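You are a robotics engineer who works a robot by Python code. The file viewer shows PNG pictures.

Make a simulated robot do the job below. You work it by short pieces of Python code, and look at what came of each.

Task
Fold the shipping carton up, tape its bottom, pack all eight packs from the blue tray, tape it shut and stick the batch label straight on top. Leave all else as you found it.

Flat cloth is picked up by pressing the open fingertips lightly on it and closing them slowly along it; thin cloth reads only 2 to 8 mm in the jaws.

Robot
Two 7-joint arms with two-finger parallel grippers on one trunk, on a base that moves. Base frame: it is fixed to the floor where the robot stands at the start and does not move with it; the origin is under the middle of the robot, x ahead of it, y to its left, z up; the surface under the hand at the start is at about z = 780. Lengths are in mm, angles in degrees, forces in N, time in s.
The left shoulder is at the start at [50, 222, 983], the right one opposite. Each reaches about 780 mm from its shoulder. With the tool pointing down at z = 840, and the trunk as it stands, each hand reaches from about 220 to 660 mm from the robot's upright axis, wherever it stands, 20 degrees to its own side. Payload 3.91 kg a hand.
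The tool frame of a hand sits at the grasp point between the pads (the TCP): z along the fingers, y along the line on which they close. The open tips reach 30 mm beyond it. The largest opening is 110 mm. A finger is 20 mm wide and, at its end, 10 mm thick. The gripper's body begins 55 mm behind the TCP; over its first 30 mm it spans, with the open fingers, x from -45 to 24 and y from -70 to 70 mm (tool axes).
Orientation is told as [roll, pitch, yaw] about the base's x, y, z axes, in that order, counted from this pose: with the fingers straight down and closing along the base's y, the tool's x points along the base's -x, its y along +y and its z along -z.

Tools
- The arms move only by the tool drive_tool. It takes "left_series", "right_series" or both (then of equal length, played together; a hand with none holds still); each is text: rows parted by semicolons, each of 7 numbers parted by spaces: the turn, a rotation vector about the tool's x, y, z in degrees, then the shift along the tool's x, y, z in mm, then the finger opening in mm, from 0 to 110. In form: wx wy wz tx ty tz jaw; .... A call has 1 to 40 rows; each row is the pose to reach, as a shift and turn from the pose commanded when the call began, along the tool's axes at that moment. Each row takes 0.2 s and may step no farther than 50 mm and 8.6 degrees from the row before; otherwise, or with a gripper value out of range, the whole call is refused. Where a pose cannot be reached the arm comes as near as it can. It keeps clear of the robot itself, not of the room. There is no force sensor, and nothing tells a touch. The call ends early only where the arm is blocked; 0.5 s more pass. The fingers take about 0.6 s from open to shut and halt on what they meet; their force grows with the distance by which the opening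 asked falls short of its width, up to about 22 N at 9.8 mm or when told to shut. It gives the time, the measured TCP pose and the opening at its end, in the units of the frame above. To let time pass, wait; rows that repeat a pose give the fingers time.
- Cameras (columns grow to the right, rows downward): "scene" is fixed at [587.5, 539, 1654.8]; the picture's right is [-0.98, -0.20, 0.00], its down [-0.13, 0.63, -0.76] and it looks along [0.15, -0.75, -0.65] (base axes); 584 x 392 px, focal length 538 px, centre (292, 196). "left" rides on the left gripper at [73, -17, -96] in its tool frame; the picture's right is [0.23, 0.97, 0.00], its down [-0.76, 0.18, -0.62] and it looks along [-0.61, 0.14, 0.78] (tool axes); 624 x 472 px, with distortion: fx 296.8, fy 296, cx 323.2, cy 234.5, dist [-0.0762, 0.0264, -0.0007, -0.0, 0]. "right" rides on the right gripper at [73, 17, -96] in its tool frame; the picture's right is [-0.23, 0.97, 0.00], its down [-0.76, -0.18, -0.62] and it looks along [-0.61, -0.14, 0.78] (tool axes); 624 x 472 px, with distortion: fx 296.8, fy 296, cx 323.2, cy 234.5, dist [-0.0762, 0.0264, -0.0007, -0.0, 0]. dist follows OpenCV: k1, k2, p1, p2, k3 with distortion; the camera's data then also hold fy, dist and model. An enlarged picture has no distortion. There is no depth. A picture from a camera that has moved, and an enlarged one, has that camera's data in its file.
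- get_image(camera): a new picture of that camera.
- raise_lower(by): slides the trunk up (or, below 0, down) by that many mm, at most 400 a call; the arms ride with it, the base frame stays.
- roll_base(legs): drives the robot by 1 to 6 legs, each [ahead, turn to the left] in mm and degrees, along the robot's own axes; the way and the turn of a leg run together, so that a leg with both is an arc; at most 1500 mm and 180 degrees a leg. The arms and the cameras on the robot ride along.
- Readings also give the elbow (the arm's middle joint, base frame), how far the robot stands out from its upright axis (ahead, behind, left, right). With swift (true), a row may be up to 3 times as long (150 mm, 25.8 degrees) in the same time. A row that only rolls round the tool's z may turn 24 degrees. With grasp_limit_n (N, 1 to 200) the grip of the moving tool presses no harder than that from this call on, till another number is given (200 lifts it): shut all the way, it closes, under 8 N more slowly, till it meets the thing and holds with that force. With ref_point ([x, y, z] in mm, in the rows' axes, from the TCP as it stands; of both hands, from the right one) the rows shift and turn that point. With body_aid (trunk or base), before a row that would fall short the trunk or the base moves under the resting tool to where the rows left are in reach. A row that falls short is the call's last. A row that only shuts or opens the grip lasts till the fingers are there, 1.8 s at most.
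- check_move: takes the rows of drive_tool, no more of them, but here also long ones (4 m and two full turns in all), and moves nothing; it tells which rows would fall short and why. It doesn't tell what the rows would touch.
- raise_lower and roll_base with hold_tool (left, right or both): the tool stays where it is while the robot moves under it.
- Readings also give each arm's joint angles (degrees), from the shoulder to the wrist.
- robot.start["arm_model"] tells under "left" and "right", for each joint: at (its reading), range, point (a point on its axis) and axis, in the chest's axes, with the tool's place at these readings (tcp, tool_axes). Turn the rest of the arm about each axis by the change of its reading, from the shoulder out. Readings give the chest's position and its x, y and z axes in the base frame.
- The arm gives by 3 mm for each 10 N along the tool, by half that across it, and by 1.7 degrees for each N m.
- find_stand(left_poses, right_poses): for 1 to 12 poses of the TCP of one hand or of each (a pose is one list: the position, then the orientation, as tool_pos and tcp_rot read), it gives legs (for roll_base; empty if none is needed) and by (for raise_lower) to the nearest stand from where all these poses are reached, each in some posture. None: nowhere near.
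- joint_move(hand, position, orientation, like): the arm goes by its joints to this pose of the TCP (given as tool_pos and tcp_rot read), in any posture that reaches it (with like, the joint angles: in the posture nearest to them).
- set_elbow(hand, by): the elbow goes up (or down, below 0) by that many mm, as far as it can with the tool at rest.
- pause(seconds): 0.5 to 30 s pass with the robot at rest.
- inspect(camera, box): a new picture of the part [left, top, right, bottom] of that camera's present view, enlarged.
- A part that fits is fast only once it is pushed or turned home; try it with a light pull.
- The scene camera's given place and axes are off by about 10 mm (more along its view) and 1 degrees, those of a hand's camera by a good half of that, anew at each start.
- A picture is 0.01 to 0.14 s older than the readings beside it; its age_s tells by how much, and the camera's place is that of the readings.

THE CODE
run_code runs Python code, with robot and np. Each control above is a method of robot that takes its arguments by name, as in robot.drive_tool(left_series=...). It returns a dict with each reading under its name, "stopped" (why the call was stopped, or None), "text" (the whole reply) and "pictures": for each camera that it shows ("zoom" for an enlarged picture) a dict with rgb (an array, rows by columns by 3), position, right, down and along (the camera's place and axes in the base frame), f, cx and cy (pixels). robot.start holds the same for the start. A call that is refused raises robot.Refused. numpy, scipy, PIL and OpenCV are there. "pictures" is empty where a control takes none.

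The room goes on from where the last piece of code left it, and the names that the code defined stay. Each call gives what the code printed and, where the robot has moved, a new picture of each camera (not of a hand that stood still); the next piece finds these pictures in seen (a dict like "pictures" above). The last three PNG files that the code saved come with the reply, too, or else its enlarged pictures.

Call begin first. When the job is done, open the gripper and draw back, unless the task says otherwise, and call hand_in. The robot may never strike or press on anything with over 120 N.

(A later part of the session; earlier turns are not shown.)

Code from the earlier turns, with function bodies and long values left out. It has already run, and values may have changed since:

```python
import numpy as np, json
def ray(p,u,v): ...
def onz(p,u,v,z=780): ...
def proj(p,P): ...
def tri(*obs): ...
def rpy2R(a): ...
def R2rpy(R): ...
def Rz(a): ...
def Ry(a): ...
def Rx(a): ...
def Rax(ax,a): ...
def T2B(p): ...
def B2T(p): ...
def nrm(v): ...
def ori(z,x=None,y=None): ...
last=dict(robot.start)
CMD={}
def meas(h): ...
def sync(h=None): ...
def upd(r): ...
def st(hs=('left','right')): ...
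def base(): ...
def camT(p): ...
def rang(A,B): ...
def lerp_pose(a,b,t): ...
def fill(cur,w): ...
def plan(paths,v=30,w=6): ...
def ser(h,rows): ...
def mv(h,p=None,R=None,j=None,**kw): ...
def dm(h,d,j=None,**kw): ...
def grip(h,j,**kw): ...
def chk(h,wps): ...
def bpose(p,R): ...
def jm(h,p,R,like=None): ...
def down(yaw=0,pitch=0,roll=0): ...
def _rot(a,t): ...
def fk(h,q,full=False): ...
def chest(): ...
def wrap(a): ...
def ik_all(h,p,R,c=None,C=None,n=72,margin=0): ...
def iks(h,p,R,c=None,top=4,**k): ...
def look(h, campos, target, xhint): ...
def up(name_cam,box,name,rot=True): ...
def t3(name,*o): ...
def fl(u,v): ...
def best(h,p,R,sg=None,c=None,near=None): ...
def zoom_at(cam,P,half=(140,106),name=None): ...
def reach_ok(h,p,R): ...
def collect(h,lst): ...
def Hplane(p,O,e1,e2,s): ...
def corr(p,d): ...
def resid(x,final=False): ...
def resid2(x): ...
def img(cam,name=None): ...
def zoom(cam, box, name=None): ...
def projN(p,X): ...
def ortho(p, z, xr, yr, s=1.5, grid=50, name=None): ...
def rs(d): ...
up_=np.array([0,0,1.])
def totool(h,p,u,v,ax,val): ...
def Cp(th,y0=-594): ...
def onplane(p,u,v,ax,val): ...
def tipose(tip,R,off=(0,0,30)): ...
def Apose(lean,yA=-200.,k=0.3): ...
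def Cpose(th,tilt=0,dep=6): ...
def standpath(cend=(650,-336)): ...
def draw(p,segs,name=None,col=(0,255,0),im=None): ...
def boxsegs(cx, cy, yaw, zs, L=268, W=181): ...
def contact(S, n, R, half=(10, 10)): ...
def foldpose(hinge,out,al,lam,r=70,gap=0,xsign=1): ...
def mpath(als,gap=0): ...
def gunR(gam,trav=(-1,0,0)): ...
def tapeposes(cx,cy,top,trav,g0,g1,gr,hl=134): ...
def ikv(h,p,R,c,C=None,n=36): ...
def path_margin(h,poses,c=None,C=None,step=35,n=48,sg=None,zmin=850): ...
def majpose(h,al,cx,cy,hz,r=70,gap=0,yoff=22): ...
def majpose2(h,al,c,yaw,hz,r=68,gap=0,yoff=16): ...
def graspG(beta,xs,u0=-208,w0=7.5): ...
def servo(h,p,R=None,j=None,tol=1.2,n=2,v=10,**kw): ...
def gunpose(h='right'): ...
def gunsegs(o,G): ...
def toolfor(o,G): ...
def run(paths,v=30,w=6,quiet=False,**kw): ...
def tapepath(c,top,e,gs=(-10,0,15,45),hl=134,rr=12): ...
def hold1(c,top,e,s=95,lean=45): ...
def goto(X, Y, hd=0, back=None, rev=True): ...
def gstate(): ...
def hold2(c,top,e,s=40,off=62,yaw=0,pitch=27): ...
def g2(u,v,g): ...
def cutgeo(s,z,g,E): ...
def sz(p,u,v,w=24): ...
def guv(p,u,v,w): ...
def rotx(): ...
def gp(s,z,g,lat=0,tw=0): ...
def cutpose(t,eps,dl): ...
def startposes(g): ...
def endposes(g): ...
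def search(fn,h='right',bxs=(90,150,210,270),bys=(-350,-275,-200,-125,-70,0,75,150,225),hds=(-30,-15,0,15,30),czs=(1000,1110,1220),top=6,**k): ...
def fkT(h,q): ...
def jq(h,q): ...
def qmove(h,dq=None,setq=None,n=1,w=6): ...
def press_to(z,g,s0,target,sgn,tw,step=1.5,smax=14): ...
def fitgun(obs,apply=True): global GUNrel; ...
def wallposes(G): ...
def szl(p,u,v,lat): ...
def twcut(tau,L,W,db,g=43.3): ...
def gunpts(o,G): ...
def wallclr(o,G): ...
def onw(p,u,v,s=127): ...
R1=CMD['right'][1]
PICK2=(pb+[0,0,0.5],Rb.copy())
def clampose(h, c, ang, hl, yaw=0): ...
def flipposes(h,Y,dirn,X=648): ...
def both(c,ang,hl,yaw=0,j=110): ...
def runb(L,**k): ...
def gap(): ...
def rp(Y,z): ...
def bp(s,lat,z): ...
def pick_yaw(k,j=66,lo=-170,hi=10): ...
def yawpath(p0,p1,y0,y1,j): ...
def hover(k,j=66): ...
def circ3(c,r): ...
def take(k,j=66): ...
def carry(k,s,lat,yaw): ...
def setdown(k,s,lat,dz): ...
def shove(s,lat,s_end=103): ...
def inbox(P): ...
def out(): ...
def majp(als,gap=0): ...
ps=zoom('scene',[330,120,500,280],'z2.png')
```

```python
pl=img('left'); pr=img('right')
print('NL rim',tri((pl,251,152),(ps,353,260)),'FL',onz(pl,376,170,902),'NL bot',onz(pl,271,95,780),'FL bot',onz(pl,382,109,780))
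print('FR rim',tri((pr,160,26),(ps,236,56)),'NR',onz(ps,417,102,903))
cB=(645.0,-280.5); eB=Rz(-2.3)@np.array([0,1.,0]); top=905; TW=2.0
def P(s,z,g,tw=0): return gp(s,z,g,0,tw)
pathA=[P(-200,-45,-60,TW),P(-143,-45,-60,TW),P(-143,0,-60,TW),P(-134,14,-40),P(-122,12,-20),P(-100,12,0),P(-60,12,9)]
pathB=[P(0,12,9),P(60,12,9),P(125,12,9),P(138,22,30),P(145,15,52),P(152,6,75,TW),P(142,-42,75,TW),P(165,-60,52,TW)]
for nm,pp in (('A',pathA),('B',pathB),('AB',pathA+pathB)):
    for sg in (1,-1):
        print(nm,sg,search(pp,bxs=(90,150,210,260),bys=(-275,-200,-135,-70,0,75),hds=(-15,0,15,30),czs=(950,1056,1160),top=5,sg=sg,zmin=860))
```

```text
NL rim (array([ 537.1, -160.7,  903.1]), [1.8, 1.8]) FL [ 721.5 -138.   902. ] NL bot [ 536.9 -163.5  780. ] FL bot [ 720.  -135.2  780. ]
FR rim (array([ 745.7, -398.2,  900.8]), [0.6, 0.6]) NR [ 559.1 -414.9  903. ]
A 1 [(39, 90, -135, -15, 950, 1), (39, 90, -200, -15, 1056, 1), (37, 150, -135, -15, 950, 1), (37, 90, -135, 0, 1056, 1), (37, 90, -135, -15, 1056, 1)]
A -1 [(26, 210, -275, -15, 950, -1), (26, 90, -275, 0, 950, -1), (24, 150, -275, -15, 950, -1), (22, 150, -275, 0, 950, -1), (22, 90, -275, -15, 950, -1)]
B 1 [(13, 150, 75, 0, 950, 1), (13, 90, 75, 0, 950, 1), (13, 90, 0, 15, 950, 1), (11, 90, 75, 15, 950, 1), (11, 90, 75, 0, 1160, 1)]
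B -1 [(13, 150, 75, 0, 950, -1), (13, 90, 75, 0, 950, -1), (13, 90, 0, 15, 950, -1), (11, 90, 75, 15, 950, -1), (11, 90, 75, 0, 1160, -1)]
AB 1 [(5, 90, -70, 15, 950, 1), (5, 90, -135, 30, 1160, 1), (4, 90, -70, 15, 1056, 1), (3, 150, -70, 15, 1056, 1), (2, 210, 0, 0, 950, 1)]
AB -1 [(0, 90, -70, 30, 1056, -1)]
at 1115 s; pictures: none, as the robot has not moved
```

```python
cB=(641.5,-279.5); eB=Rz(5.3)@np.array([0,1.,0]); TW=2.2
run({'left':[(np.array([600,60,1130.]),None,0)]},v=30,quiet=True)
r=upd(robot.roll_base(legs=[[0,18],[40,0]])); sync(); base(); print(r['stopped'])
pb,Rb=PICK2
for p in (pb,pb-Rb[:,2]*50+[0,0,30],np.array([860,-600,1050.])):
    Q,M,E=ikv('right',p,Rb,*chest(),72); k=np.where((Q[:,5]>0)&(E[:,2]>1050))[0]; i=k[M[k].argmax()]; print(M[i],np.round(Q[i]),E[i])
ps=zoom('scene',[270,60,390,160],'z.png'); st()
```

```text
base T [ 285.5 -191.8] hd 6.4 chest [ 286.1 -194.4 1163.4] trunk [-405.0, 77.0] out [471.0, 293.0, 580.0, 503.0] t 1117.7
None
37.724702323152314 [  77.   38. -108.   54. -110.   35. -134.] [ 617.  -549.8 1101.7]
42.771795114566814 [  84.   48. -104.   74. -117.   47. -128.] [ 593.2 -595.1 1136.6]
23.725869083490863 [ 123.   74. -123.   92.  -99.   60. -148.] [ 480.9 -679.2 1209. ]
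left p [ 543.8  158.5 1129.3] err [0. 0. 0.] aerr 0.0 z [0.08, -0.47, -0.88] x [-0.26, 0.84, -0.47] w 0.0 q [86, 93, -58, 118, 128, -98, -45] elb [279, 330, 1174]
right p [ 705.2 -270.6 1101.1] err [0. 0. 0.] aerr 0.0 z [-0.08, 0.46, -0.88] x [0.26, -0.84, -0.47] w 0.1 q [91, 49, -71, 107, 112, -85, -39] elb [593, -600, 1175]
at 1118 s; pictures: scene, right, left, z.png
```

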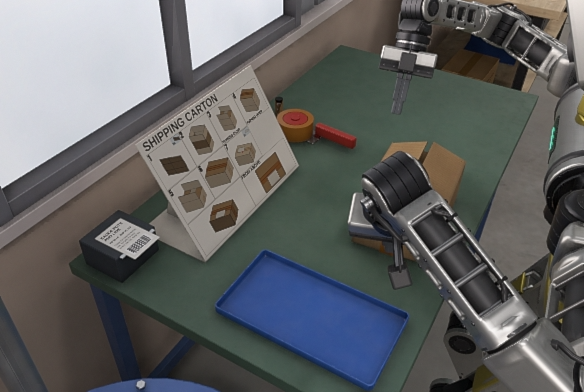

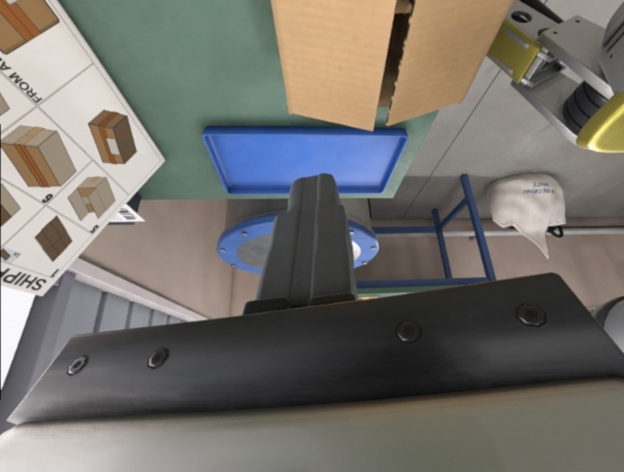

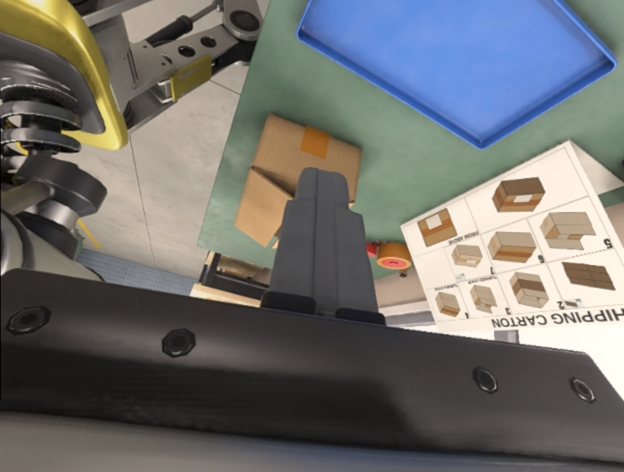

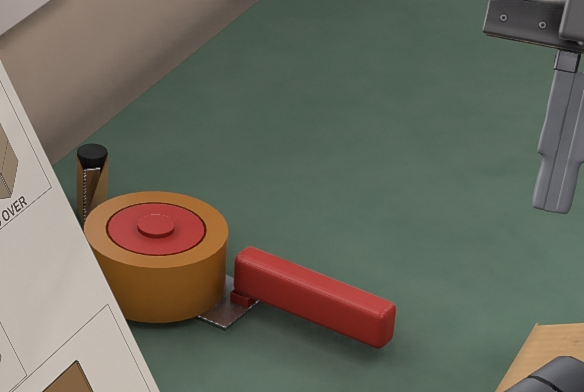

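```python
mv('right',np.array([760,-480,1120.]),None,60,v=30,quiet=True)
jm('right',np.array([880,-560,1030.]),Rb,like=[115,65,-120,90,-100,58,-140])
run({'right':[(pb-Rb[:,2]*50+[0,0,30],Rb,60)]},v=20)
run({'right':[(pb-Rb[:,2]*12,Rb,60)]},v=8,quiet=True)
servo('right',np.array([965.5,-481.7,815.3])-Rb[:,2]*12)
zoom('scene',[270,60,390,160],'z.png')
```

```text
right p [ 880.6 -560.1 1030. ] err [ 0.6 -0.1  0. ] aerr 0.3 z [0.55, -0.06, -0.83] x [-0.83, 0.06, -0.56] w 59.6 q [115, 68, -118, 91, -102, 58, -141] elb [510, -666, 1209]
right p [ 939.  -480.3  886.7] err [-0.4 -2.1  1.3] aerr 0.2 z [0.56, -0.06, -0.83] x [-0.83, 0.06, -0.56] w 59.6 q [93, 46, -119, 74, -111, 41, -125] elb [599, -587, 1162]
right at [ 959.4 -480.7  824.8] want [ 958.9 -481.   825.3]
at 1130 s; pictures: scene, right, z.png
```

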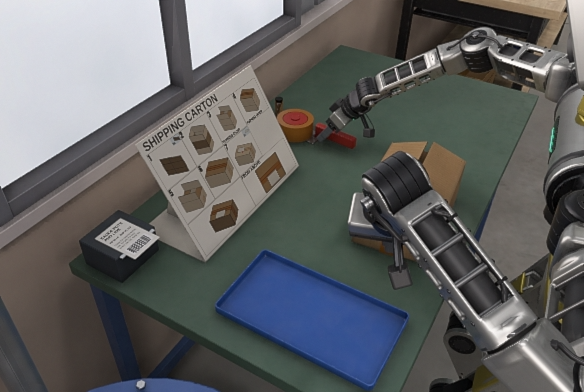

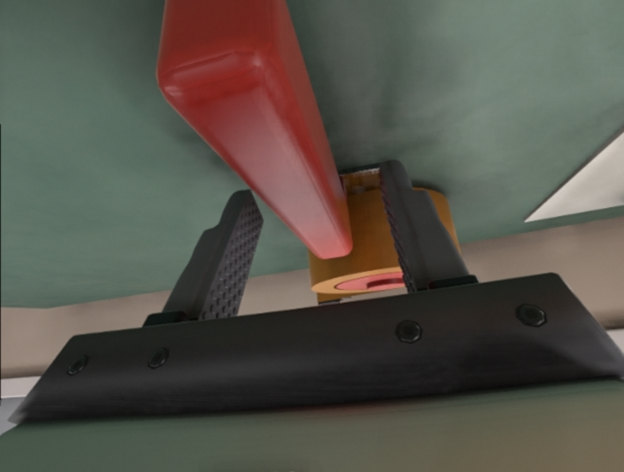

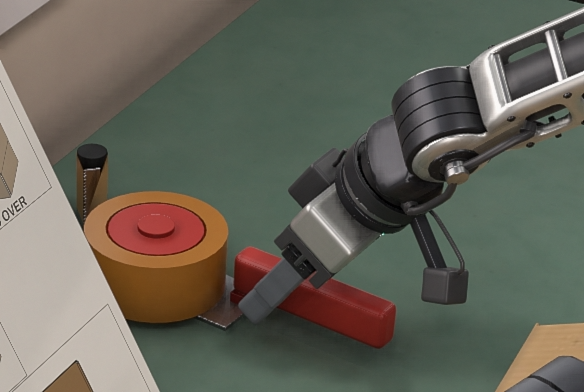

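```python
tgt=np.array([965.5,-481.7,815.5])
mv('right',CMD['right'][0]+Rb[:,2]*12,v=4,quiet=True); servo('right',tgt,n=1)
run({'right':[(None,None,j) for j in (45,34,26,20,10,0,0)]})
PICK3=(CMD['right'][0].copy(),Rb.copy(),meas('right'))
pr0=img('right'); zoom('scene',[270,60,390,160],'z.png')
dm('right',[0,0,40],v=8)
```

```text
right at [ 963.9 -480.2  814.8] want [ 965.5 -481.7  815.5]
right p [ 965.2 -481.4  815.8] err [-0.1  0.6  0. ] aerr 0.4 z [0.55, -0.05, -0.83] x [-0.83, 0.06, -0.56] w 21.8 q [81, 37, -117, 55, -105, 32, -132] elb [625, -548, 1114]
right p [ 965.4 -480.3  855.3] err [ 0.1  1.7 -0.5] aerr 0.4 z [0.55, -0.06, -0.83] x [-0.83, 0.06, -0.55] w 21.8 q [86, 40, -116, 61, -105, 37, -133] elb [615, -563, 1138]
at 1136 s; pictures: scene, right, z.png
```

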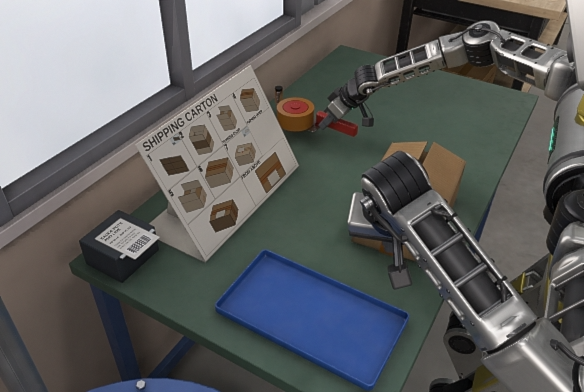

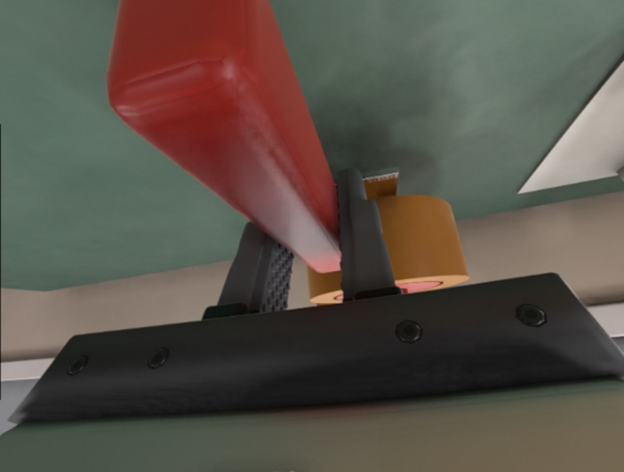

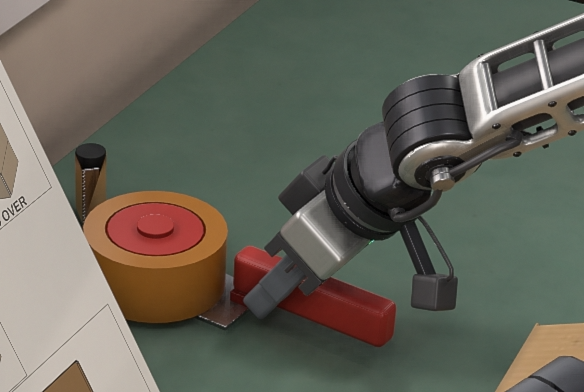

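```python
dm('right',[-60,-60,160],v=20,quiet=True)
pathA=[P(-200,-45,-60,TW),P(-143,-45,-60,TW),P(-143,0,-60,TW),P(-134,14,-40),P(-122,12,-20),P(-100,12,0),P(-60,12,9),P(0,12,9)]
pathB=[P(0,12,9),P(60,12,9),P(125,12,9),P(138,22,30),P(145,15,52),P(152,6,75,TW),P(142,-42,75,TW),P(165,-60,52,TW)]
h1=hold1(cB,top,eB,s=80,lean=40); h2=hold2(cB,top,eB,s=75,off=63,yaw=25,pitch=30)
def joint(pp,hp,bxs,bys,hds,czs,sg=1):
    res=[]
    for bx in bxs:
        for by in bys:
            for hd in hds:
                for cz in czs:
                    c=np.array([bx,by,cz],float); C=Rz(hd)
                    ml,_=path_margin('left',[hp],c,C,n=24,sg=-1,zmin=860)
                    if ml<8: continue
                    m,_=path_margin('right',pp,c,C,n=36,step=50,sg=sg,zmin=880)
                    if m>0: res.append((round(m),round(ml),bx,by,hd,cz))
    return sorted(res)[::-1]
RA=joint(pathA,h1,(90,150,210),(-200,-135,-100,-70,0),(-10,0,10,20,30),(980,1056,1130))
RB=joint(pathB,h2,(90,150,210),(-200,-135,-100,-70,0),(-10,0,10,20,30),(980,1056,1130))
print(RA[:14]); print(RB[:14])
```

```text
[(39, 50, 90, -200, 0, 1056), (37, 49, 90, -200, -10, 1056), (37, 47, 150, -135, -10, 980), (37, 45, 90, -200, 0, 980), (36, 43, 90, -200, -10, 980), (35, 43, 150, -200, -10, 980), (34, 39, 150, -200, -10, 1056), (33, 50, 90, -200, 0, 1130), (33, 44, 150, -135, -10, 1056), (32, 46, 150, -135, 0, 980), (32, 40, 150, -100, 0, 980), (32, 36, 210, -100, -10, 980), (31, 49, 150, -200, 0, 980), (31, 33, 210, -135, -10, 980)]
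[(8, 11, 90, 0, 0, 980), (7, 11, 90, 0, 0, 1056), (6, 14, 90, -70, 10, 980), (6, 11, 90, 0, 0, 1130), (6, 10, 90, -100, 20, 1130), (6, 10, 90, -100, 20, 1056), (6, 10, 90, -100, 20, 980), (5, 16, 90, -135, 20, 980), (5, 10, 150, -100, 20, 980), (5, 9, 150, 0, 0, 980), (4, 18, 90, -200, 30, 980), (4, 9, 150, -135, 30, 980), (3, 19, 90, -200, 30, 1130), (3, 18, 90, -200, 30, 1056)]
at 1138 s; pictures: scene, right
```

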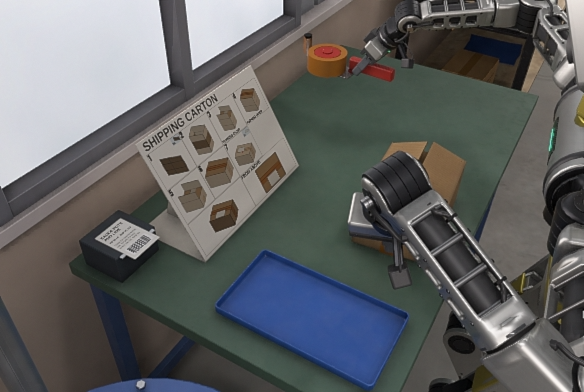

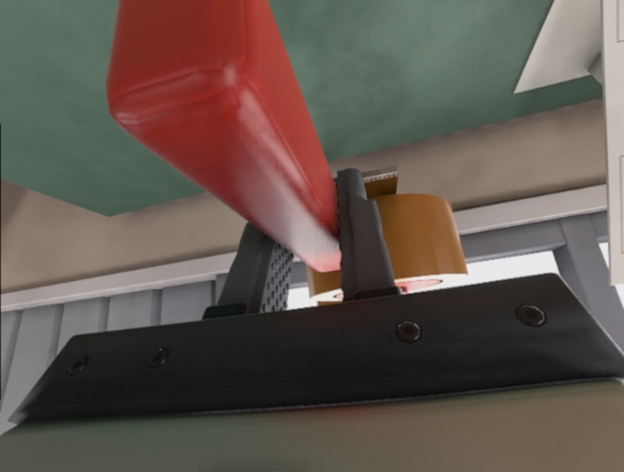

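```python
for hd,pp,hp in ((0,pathA,h1),(5,pathA,h1),(10,pathA,h1),(20,pathB,h2),(24,pathB,h2),(28,pathB,h2)):
    c=np.array([120,-110,1056.]); m,q=path_margin('right',pp,c,Rz(hd),n=72,step=45,sg=1,zmin=880); ml,ql=path_margin('left',[hp],c,Rz(hd),sg=-1,zmin=860)
    print(hd,round(m),round(ml),np.round(ql[0]))
    if hd in (5,24): print(np.round(q).astype(int))
print([x[0] for x in pathA]); print(pathA[0][1])
```

```text
0 15 40 [ 91.  17. -87.  77. 108. -58. -29.]
5 26 32 [ 93.   9. -91.  70. 115. -57. -35.]
[[  51   63  -14   29  -58   81  -20]
 [  24   58   14   59  -69   73   -5]
 [  27   63   10   61  -66   73    0]
 [  24   72   12   83  -78   67   13]
 [  47   79  -13   99  -92   67   24]
 [  88   73  -52  112 -110   78   36]
 [ 120   64  -88  117 -113   79   49]
 [ 139   52 -111  118 -109   72   63]]
10 23 24 [ 91.   1. -87.  62. 114. -60. -39.]
20 4 12 [ 78. -11. -88. 102.  22. -78.  75.]
24 5 8 [ 82. -15. -91.  99.  25. -74.  78.]
[[ 135   80  -96  131 -112   96   56]
 [ 135   68  -98  130 -112   97   67]
 [ 140   53 -107  126 -109   94   79]
 [ 148   21 -123  112  -99   91   78]
 [ 136    0 -123   97 -101  101   69]
 [ 122  -18 -131   84 -105  107   58]
 [ 116  -18 -134   85 -107  107   64]
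 [ 125   -4 -124   98 -107  102   77]]
28 8 5 [ 81. -18. -91.  96.  24. -71.  75.]
[array([ 678. , -671.9,  933.5]), array([ 672.7, -615.2,  933.5]), array([ 672.7, -615.2,  978.5]), array([ 661. , -570.1, 1054.4]), array([ 654.8, -502.6, 1098. ]), array([ 646.5, -413. , 1121.8]), array([ 639.8, -340.8, 1124.4]), array([ 634.2, -281.1, 1124.4])]
[[ 0.6  0.1  0.8]
 [-0.6 -0.5  0.6]
 [ 0.4 -0.9 -0.3]]
at 1138 s; pictures: none, as the robot has not moved
```

```python
P1=np.array([780,-640,1220.])
wp=[(np.array([860,-600,1100.]),Rb@Rz(10)),(P1,R1@Rz(-130))]
r=chk('right',wp); 
if 'every row' in r['text']:
    run({'right':wp},v=20,w=4)
    run({'right':[(P1,R1@Rz(-80)),(P1,R1@Rz(-30))]},w=5)
    goto(120,-110,5,back=200,rev=True); st()
```

```text
every row is in reach
right p [ 780.7 -640.5 1218.6] err [ 0.7 -0.5 -1.4] aerr 0.4 z [0.81, -0.23, -0.54] x [-0.29, 0.65, -0.71] w 21.8 q [131, 91, -97, 112, -116, 77, -108] elb [405, -704, 1170]
right p [ 780.  -640.  1220.2] err [ 0.  -0.   0.2] aerr 0.2 z [0.81, -0.22, -0.54] x [0.55, 0.61, 0.58] w 21.8 q [126, 91, -92, 112, -115, 77, -8] elb [405, -704, 1170]
[[ -87.    0.]
 [   0.  -57.]
 [-125.    0.]
 [   0.   55.]]
base T [ 121.  -106.3] hd 3.8 chest [ 121.  -107.  1160.1] trunk [-402.0, 80.0] out [473.0, 293.0, 580.0, 577.0] t 1153.8
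left p [ 394.6  235.9 1129.5] err [0. 0. 0.] aerr 0.0 z [0.06, -0.47, -0.88] x [-0.22, 0.86, -0.47] w 0.0 q [82, 93, -54, 118, 128, -98, -45] elb [139, 414, 1173]
right p [ 592.  -574.7 1221. ] err [0. 0. 0.] aerr 0.0 z [0.8, -0.26, -0.54] x [0.58, 0.58, 0.57] w 21.8 q [125, 91, -91, 111, -115, 78, -8] elb [215, -624, 1170]
at 1154 s; pictures: scene, right, left
```

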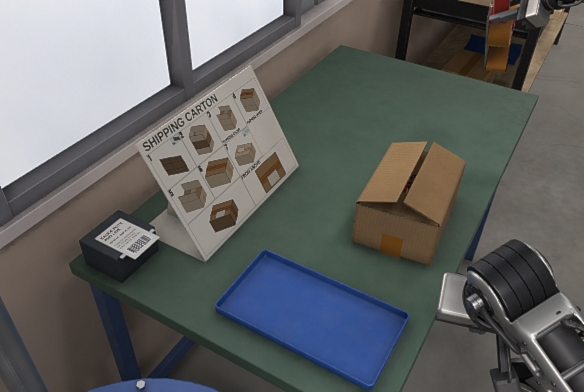

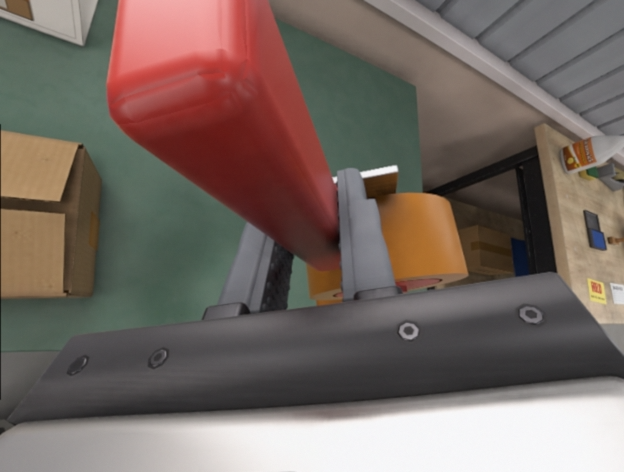

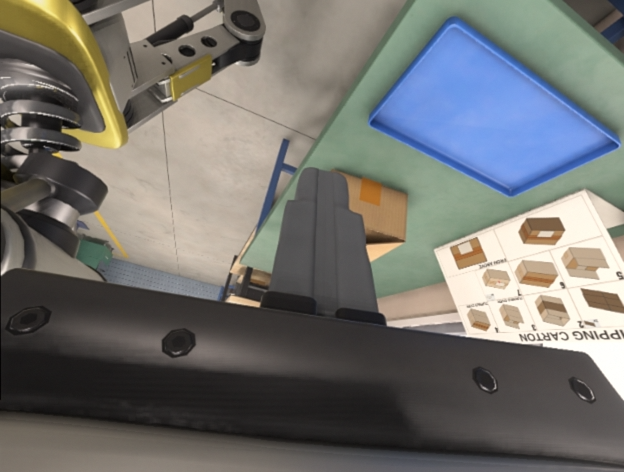

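```python
ps=zoom('scene',[335,125,485,275],'z2.png')
pr=zoom('right',[0,110,200,320],'z.png')
r=upd(robot.raise_lower(by=-100)); sync(); base()
```

```text
base T [ 121.  -106.3] hd 3.8 chest [ 119.7 -106.9 1060.5] trunk [-302.0, 180.0] out [473.0, 293.0, 580.0, 577.0] t 1155.6
at 1156 s; pictures: scene, right, left, z2.png, z.png
```

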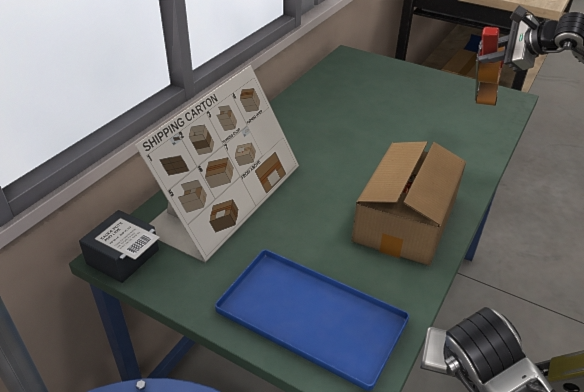

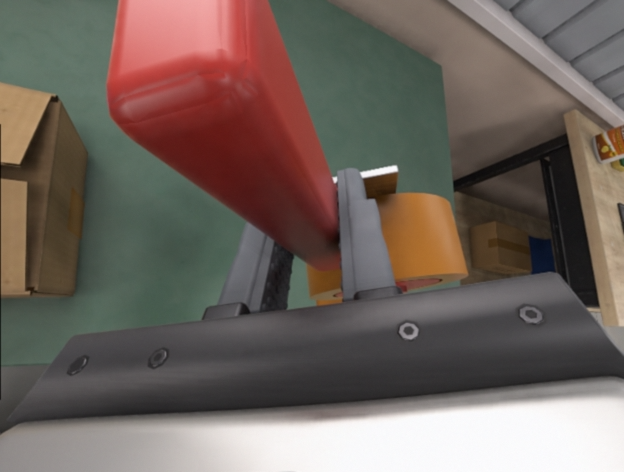

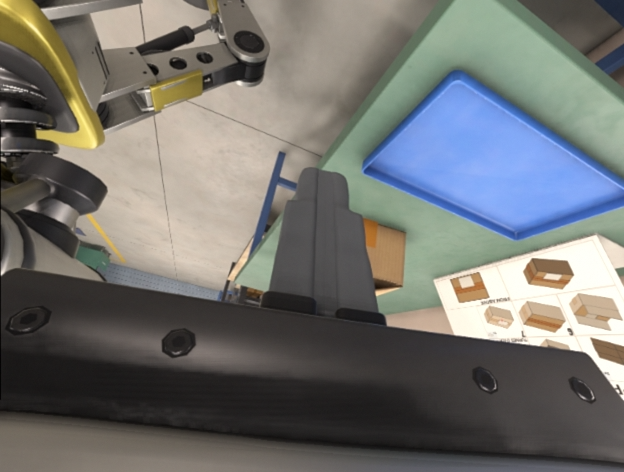

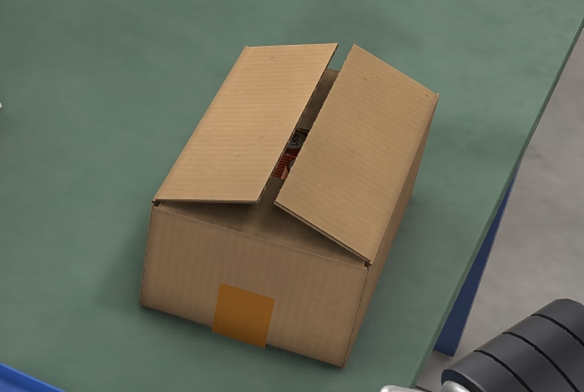

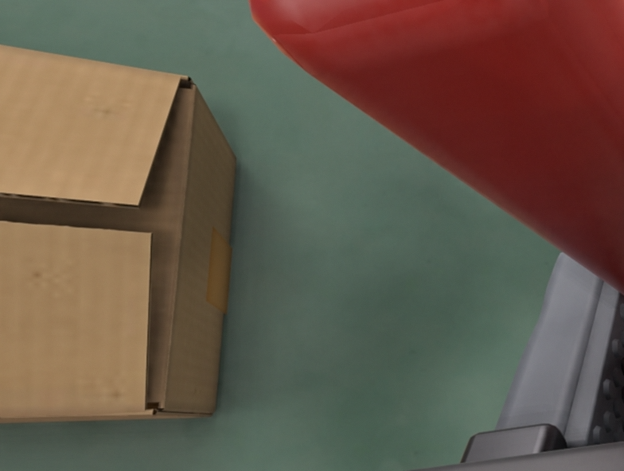

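```python
K={}
K['FLt']=onz(ps,153,202,903); K['NLt']=onz(ps,370,263,903); K['FRt']=onz(ps,247,47,903); K['NRt']=onz(ps,437,94,903)
K['FLb']=onz(ps,140,304,781); K['NLb']=onz(ps,345,367,781)
K['rFRt']=onz(pr,194,83,900); K['rNRt']=onz(pr,163,412,900); K['rFRb']=onz(pr,236,158,781); K['rNRb']=onz(pr,215,413,781)
for k,v in K.items(): print(k,v)
print(tri((pr,181,75),(ps,247,47)),tri((pr,146,409),(ps,437,94)),tri((pr,141,204),(ps,337,43)),tri((pr,151,233),(ps,353,45)))
for a,b in (('FLt','NLt'),('FLb','NLb'),('FRt','NRt'),('rFRt','rNRt'),('rFRb','rNRb')): d=K[a]-K[b]; print(a,np.degrees(np.arctan2(d[1],d[0])),np.linalg.norm(d),(K[a]+K[b])/2)
for a,b in (('FLt','FRt'),('NLt','NRt')): d=K[a]-K[b]; print(a,np.degrees(np.arctan2(d[1],d[0]))-90,np.linalg.norm(d))
```

```text
FLt [ 718.8 -135.7  903. ]
NLt [ 537.1 -159.5  903. ]
FRt [ 742.4 -394.8  903. ]
NRt [ 561.1 -416.8  903. ]
FLb [ 720.1 -136.8  781. ]
NLb [ 535.8 -160.4  781. ]
rFRt [ 742.4 -402.2  900. ]
rNRt [ 560.4 -426.5  900. ]
rFRb [ 742.8 -402.1  781. ]
rNRb [ 561.3 -425.8  781. ]
(array([ 743.6, -396.5,  902.1]), [0.7, 0.7]) (array([ 561.5, -419.8,  901. ]), [0.0, 0.0]) (array([ 659.5, -404.7,  931.7]), [0.0, 0.0]) (array([ 646. , -411.2,  930.6]), [0.0, 0.0])
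FLt 7.489675986989128 183.2650151532734 [ 627.9 -147.6  903. ]
FLb 7.299508084797323 185.81242192448423 [ 627.9 -148.6  781. ]
FRt 6.922449073192465 182.6609218706365 [ 651.7 -405.8  903. ]
rFRt 7.61553950687028 183.56968840875643 [ 651.4 -414.4  900. ]
rFRb 7.463258092333259 183.0748078674961 [ 652.1 -414.   781. ]
FLt 5.208083142517253 260.2315977783996
NLt 5.32794458326417 258.4008815553313
at 1156 s; pictures: none, as the robot has not moved
```

```python
cB=(639.8,-281.3); eB=Rz(5.15)@np.array([0,1.,0]); TW=2.25; top=905
H1=hold1(cB,top,eB,s=80,lean=40)
wp=[(np.array([560,0,1050.]),H1[1],40),(H1[0]+[0,0,60],H1[1],40)]
r=chk('left',wp+[(H1[0],H1[1],40)])
if 'every row' in r['text']:
    run({'left':wp},v=30)
    run({'left':[(H1[0]+[0,0,3],H1[1],40)]},v=5)
    run({'left':[(H1[0]+[0,0,-3],H1[1],40)]},v=3)
ps=zoom('scene',[335,105,495,275],'z2.png')
```

```text
every row is in reach
left p [ 630.8 -181.5  994.9] err [-0.1  0.9  0.5] aerr 0.4 z [0.06, -0.64, -0.77] x [-0.07, 0.77, -0.64] w 39.6 q [87, 8, -69, 70, 98, -73, -28] elb [451, 157, 1055]
left p [ 631.7 -181.7  939. ] err [0.8 0.7 1.6] aerr 0.2 z [0.06, -0.64, -0.76] x [-0.07, 0.76, -0.65] w 39.0 q [82, 9, -72, 72, 96, -67, -30] elb [447, 167, 1026]
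left p [ 631.8 -181.7  934.2] err [0.9 0.7 2.8] aerr 0.4 z [0.06, -0.64, -0.76] x [-0.07, 0.76, -0.64] w 38.9 q [81, 9, -72, 72, 96, -67, -30] elb [447, 167, 1022]
at 1163 s; pictures: scene, left, z2.png
```

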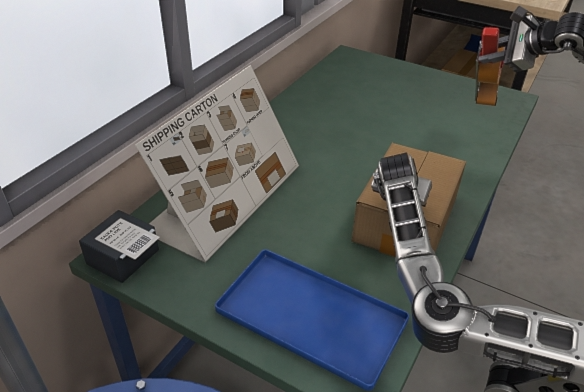

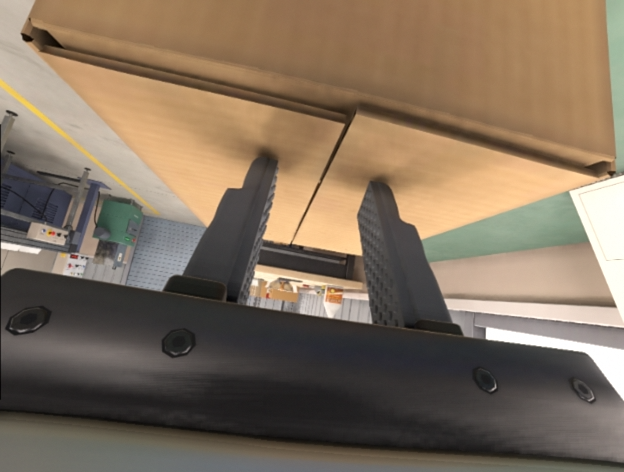

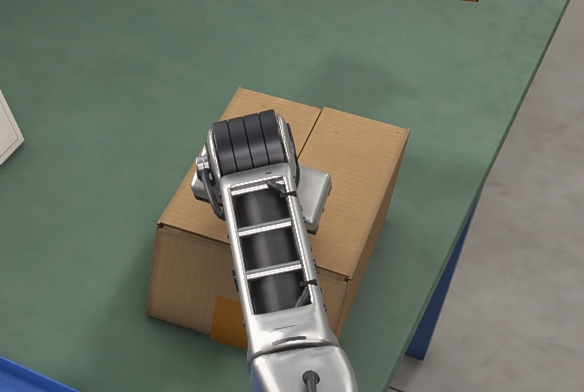

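```python
run({'left':[(H1[0]+[0,0,-7],H1[1],40)]},v=3)
wp=[P(-280,90,-25,TW),P(-215,10,-52,TW),P(-175,-43,-60,TW)]
r=chk('right',wp+[P(-143,-43,-60,TW),P(-143,0,-60,TW),P(-134,18,-40),P(-122,12,-20)])
if 'every row' in r['text']:
    run({'right':wp},v=15,w=4); gstate()
ps=zoom('scene',[380,80,540,220],'z2.png')
```

```text
left p [ 631.2 -181.1  934.4] err [0.3 1.4 7. ] aerr 0.5 z [0.06, -0.65, -0.76] x [-0.07, 0.76, -0.65] w 38.9 q [81, 9, -72, 72, 96, -67, -30] elb [446, 167, 1022]
every row is in reach
right p [ 672.9 -648.7  935.1] err [-0.2  0.2 -0.4] aerr 0.2 z [0.76, 0.59, -0.26] x [0.64, -0.64, 0.41] w 21.8 q [69, 75, -79, 42, -10, 67, -29] elb [291, -602, 1031]
roller s -174.6 z -42.9 lat -0.2 gam -60.1 rot [ 0.1  0.1 -0. ] err [-0.2  0.2 -0.4] w 21.8 q7 -29.2 | L err [0.4 1.4 6.9]
at 1171 s; pictures: scene, right, z2.png
```

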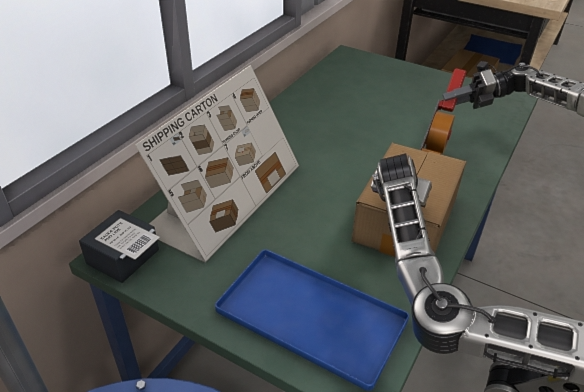

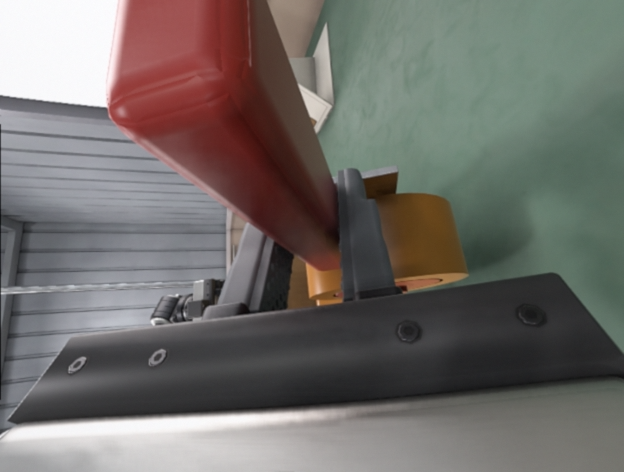

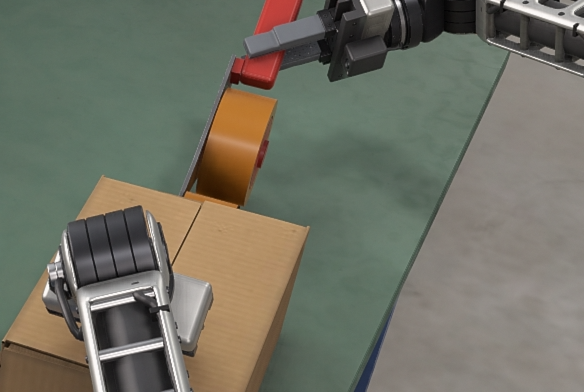

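```python
run({'right':[P(-156,-43,-60,TW)]},v=4,quiet=True); gstate()
SS=press_to(-43,-60,-156,0.75,1,TW,step=1.5,smax=18); print(SS)
```

```text
roller s -156.0 z -42.6 lat 0.4 gam -60.0 rot [ 0.   0.2 -0.1] err [0.3 0.  0.3] w 21.8 q7 -28.7 | L err [0.4 1.4 6.9]
-154.5:0.01 -153.0:0.01 -151.5:0.07 -150.0:0.07 -148.5:0.07 -147.0:0.07 -145.5:0.07 -144.0:-0.20 -142.5:-0.47 -141.0:-0.47 -139.5:-0.88 
roller s -147.0 z -47.5 lat -0.3 gam -59.1 rot [-0.9 -0.  -0.3] err [-0.8 -6.4 -1.5] w 21.8 q7 -28.9 | L err [0.4 1.4 7. ]
-139.5
at 1178 s; pictures: scene, right
```

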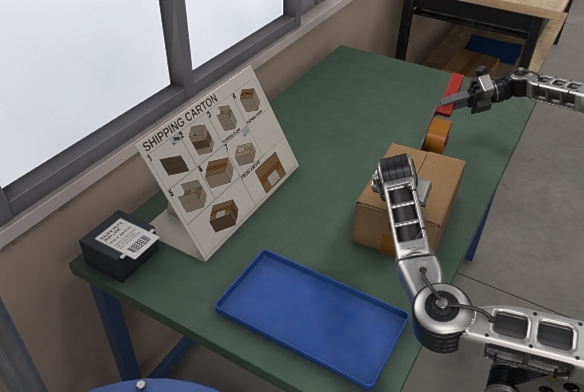

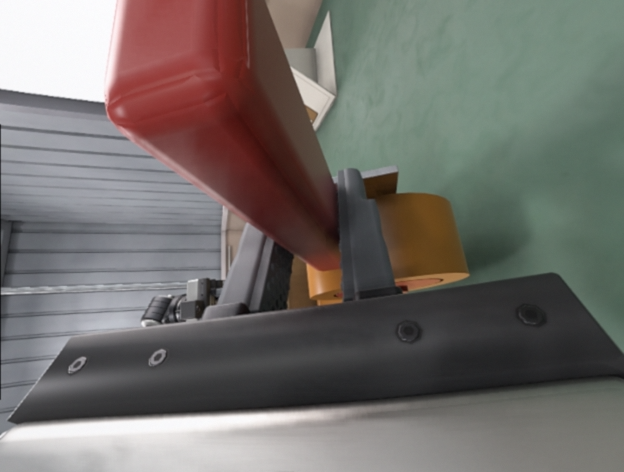

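```python
for z in [-37,-31,-25,-19,-13,-8,-4]:
    run({'right':[P(-139.5,z,-60,TW)]},v=3,quiet=True); gstate()
    if last['right_width']>22.4 or abs(rotx())>1.5: break
```

```text
roller s -145.6 z -41.6 lat -1.3 gam -58.9 rot [-1.1  0.2 -0.3] err [-1.4 -4.8 -1. ] w 22.2 q7 -27.8 | L err [0.4 1.4 6.9]
roller s -144.6 z -35.9 lat -0.7 gam -58.9 rot [-1.1  0.2 -0.3] err [-0.9 -3.8 -1.3] w 22.2 q7 -26.6 | L err [0.4 1.4 6.9]
roller s -144.8 z -29.8 lat 0.2 gam -58.9 rot [-1.1  0.1 -0.3] err [-0.  -3.8 -1. ] w 22.6 q7 -25.5 | L err [0.4 1.4 6.9]
at 1180 s; pictures: scene, right
```

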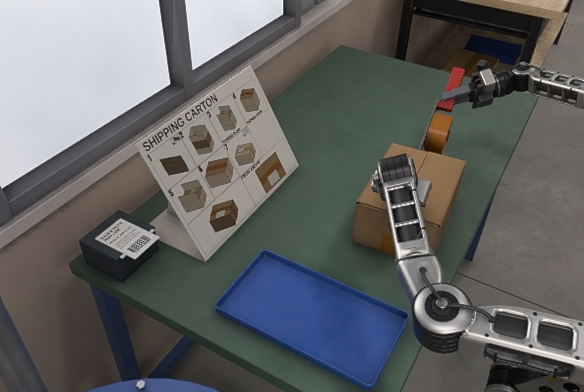

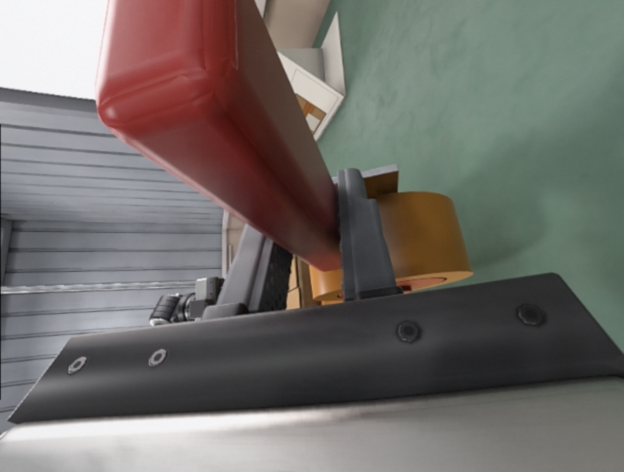

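```python
run({'right':[P(-142,-25,-60,TW)]},v=2,quiet=True); gstate()
for z in [-19,-13,-8,-4]:
    run({'right':[P(-142,z,-60,TW)]},v=3,quiet=True); gstate()
    if last['right_width']>22.7 or abs(rotx())>1.5: break
```

```text
roller s -145.1 z -26.0 lat -0.1 gam -59.7 rot [-0.3  0.1 -0.1] err [ 0.  -2.7  0.1] w 22.6 q7 -25.3 | L err [0.4 1.4 6.9]
roller s -143.9 z -21.3 lat -0.6 gam -59.5 rot [-0.5  0.2 -0.1] err [-0.5 -1.3 -0.6] w 22.6 q7 -24.1 | L err [0.4 1.4 6.9]
roller s -144.4 z -16.5 lat -0.1 gam -59.6 rot [-0.5  0.3 -0.1] err [ 0.1 -1.9 -2. ] w 22.6 q7 -23.1 | L err [0.4 1.4 6.9]
roller s -144.2 z -8.8 lat 0.2 gam -59.8 rot [-0.2  0.3 -0. ] err [ 0.8 -2.  -0.2] w 22.6 q7 -22.0 | L err [0.4 1.4 6.9]
roller s -143.8 z -6.7 lat -0.9 gam -59.5 rot [-0.5  0.1 -0. ] err [-0.8 -1.2 -0.9] w 22.6 q7 -21.3 | L err [0.4 1.4 6.9]
at 1184 s; pictures: scene, right
```

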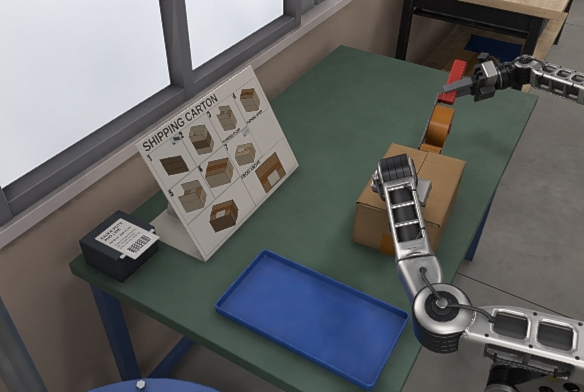

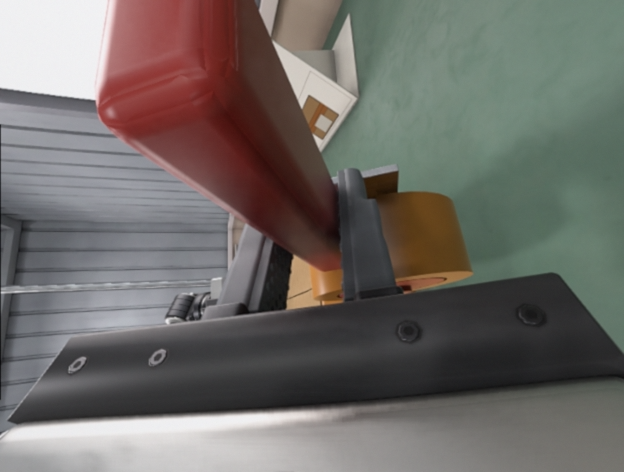

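```python
run({'right':[P(-160,-4,-60,TW),P(-215,45,-50,TW)]},v=6,w=3,quiet=True); gstate()
ps=zoom('scene',[405,100,475,170],'z2.png')
pr=zoom('right',[230,200,400,330],'z.png')
```

```text
roller s -215.3 z 44.4 lat 0.2 gam -50.0 rot [-0.   0.2 -0.1] err [ 0.4 -0.2 -0.6] w 21.8 q7 -17.1 | L err [0.4 1.5 6.9]
at 1188 s; pictures: scene, right, z2.png, z.png
```

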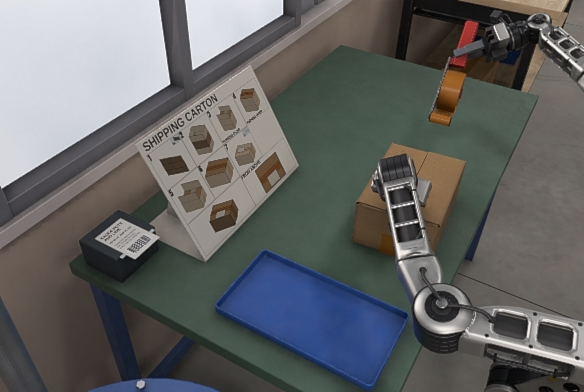

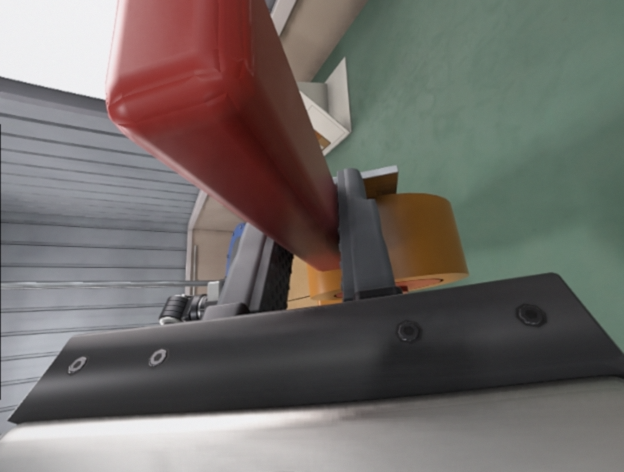

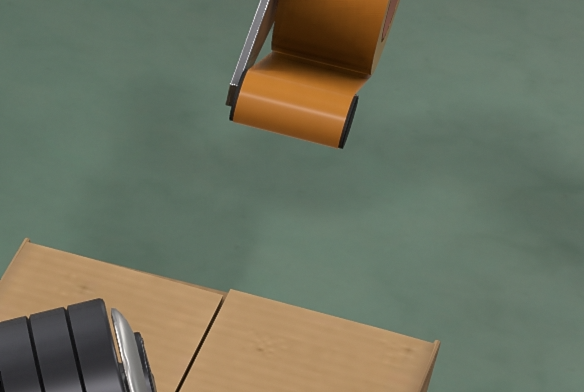

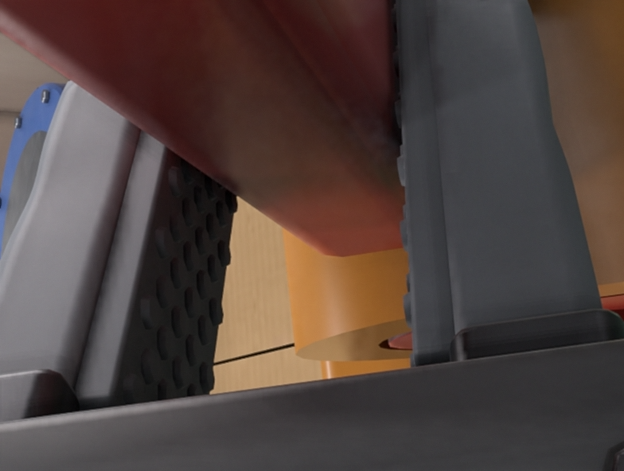

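```python
ps=zoom('scene',[410,10,520,135]); draw(ps,gunsegs(*gunpose()),'z2.png')
run({'right':[P(-300,110,-15,TW),P(-330,100,10,TW)]},v=15,w=4,quiet=True)
pr=zoom('right',[0,100,260,340],'z.png')
```

```text
at 1192 s; pictures: scene, right, z2.png, z.png
```

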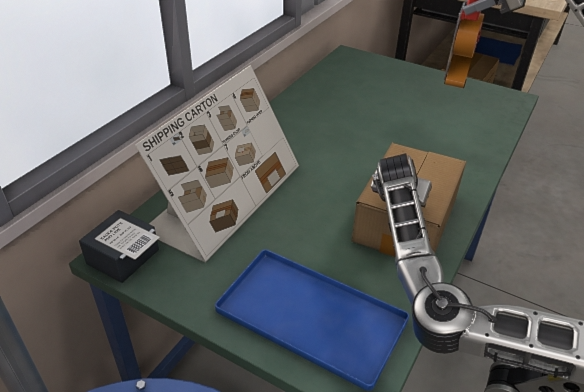

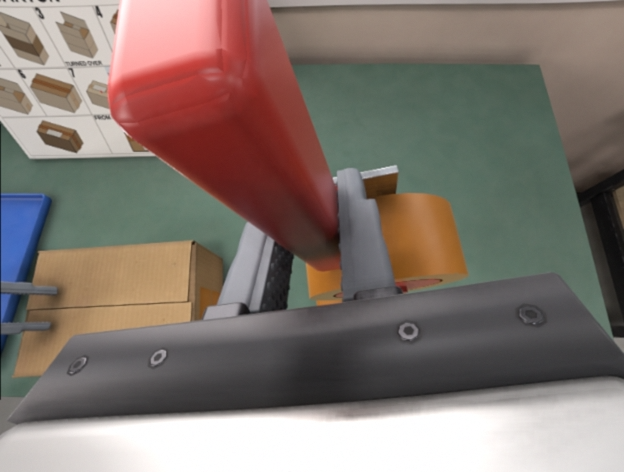

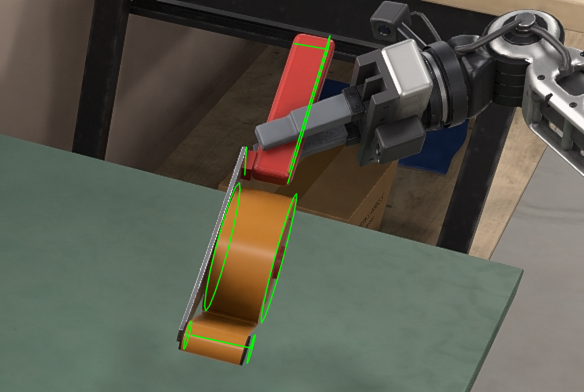

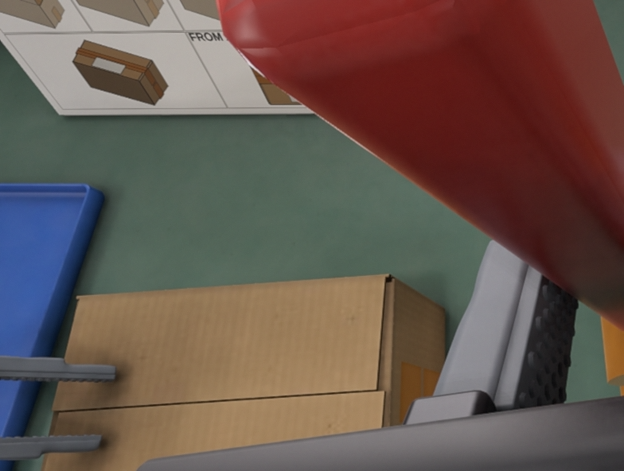

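```python
w_=gp(-420,60,25,-20,TW)
r=chk('right',[w_])
if 'every row' in r['text']: run({'right':[w_]},v=15,w=4,quiet=True)
pr=zoom('right',[0,150,260,380],'z.png')
```

```text
every row is in reach
at 1194 s; pictures: scene, right, z.png
```

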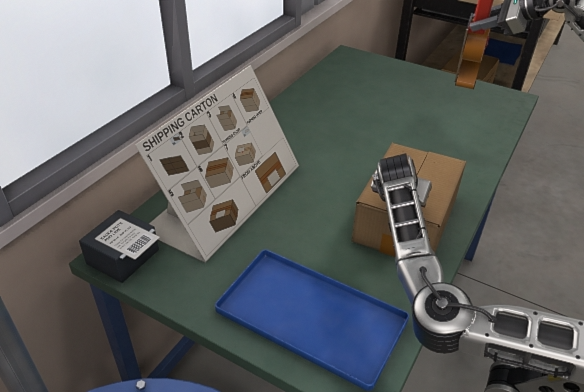

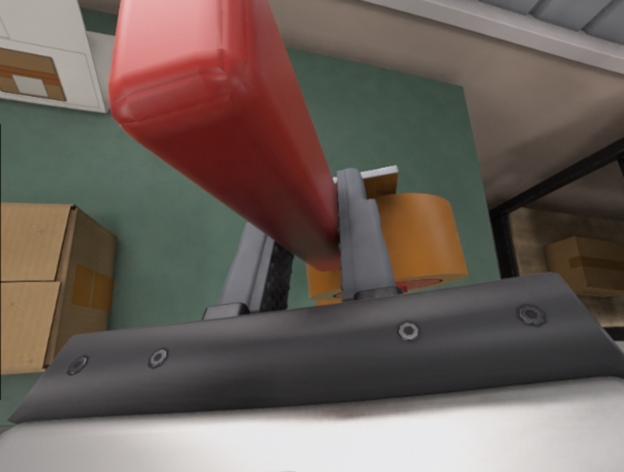

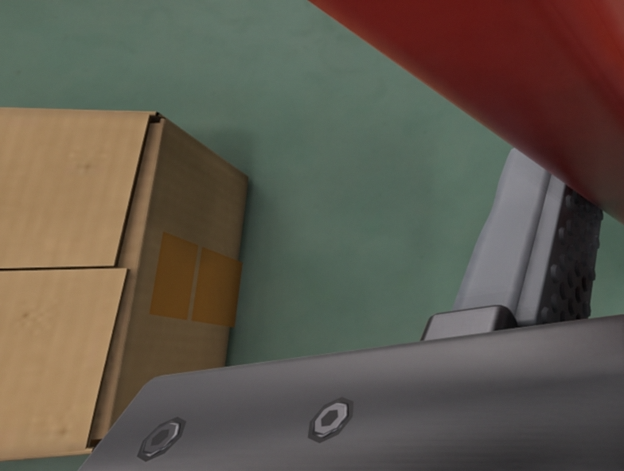

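```python
n_=Rz(TW)@eB; c0=np.array([cB[0],cB[1],top]); nl=np.cross(eB,up_)
def onwall(p,u,v,s):
    O,d=ray(p,u,v); X=O+d*((c0+eB*s-O)@n_)/(d@n_); r=X-c0; return np.round([r@eB,r@nl,r[2]],1)
for uv in [(163,233),(197,247),(150,313),(186,320),(201,248),(163,118),(248,180)]: print(uv,onwall(pr,*uv,-134))
wp=[P(-300,90,-20,TW),P(-215,10,-55,TW),P(-175,-40,-69,TW),P(-152,-40,-69,TW)]
r=chk('right',wp+[P(-141,-40,-69,TW),P(-141,-25,-75,TW),P(-141,-4,-76,TW),P(-146,8,-60),P(-135,18,-30),P(-123,16,9)])
print('lowest',gunpts(c0+eB*(-141)+up_*(-40),gunR(-69,n_))[:,2].min())
if 'every row' in r['text']:
    run({'right':wp[:3]},v=15,w=4); run({'right':wp[3:]},v=4,quiet=True); gstate()
```

```text
(163, 233) [-133.1   24.   -23.3]
(197, 247) [-133.1   23.4  -62.5]
(150, 313) [-134.9  -22.6  -23.6]
(186, 320) [-134.9  -23.5  -62.2]
(201, 248) [-133.1   23.7  -67.5]
(163, 118) [-130.4   90.4   -4.5]
(248, 180) [-130.5   88.8 -121.6]
every row is in reach
lowest 794.0510758815387
right p [ 673.3 -659.6  906. ] err [-1.  -1.6 -1.2] aerr 0.2 z [0.76, 0.63, -0.18] x [0.65, -0.7, 0.3] w 21.8 q [61, 63, -62, 19, -15, 81, -28] elb [338, -572, 1001]
roller s -153.1 z -42.1 lat -0.6 gam -68.8 rot [-0.2 -0.   0.1] err [-0.3 -1.  -1.4] w 21.8 q7 -27.0 | L err [0.3 1.4 6.9]
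at 1202 s; pictures: scene, right
```

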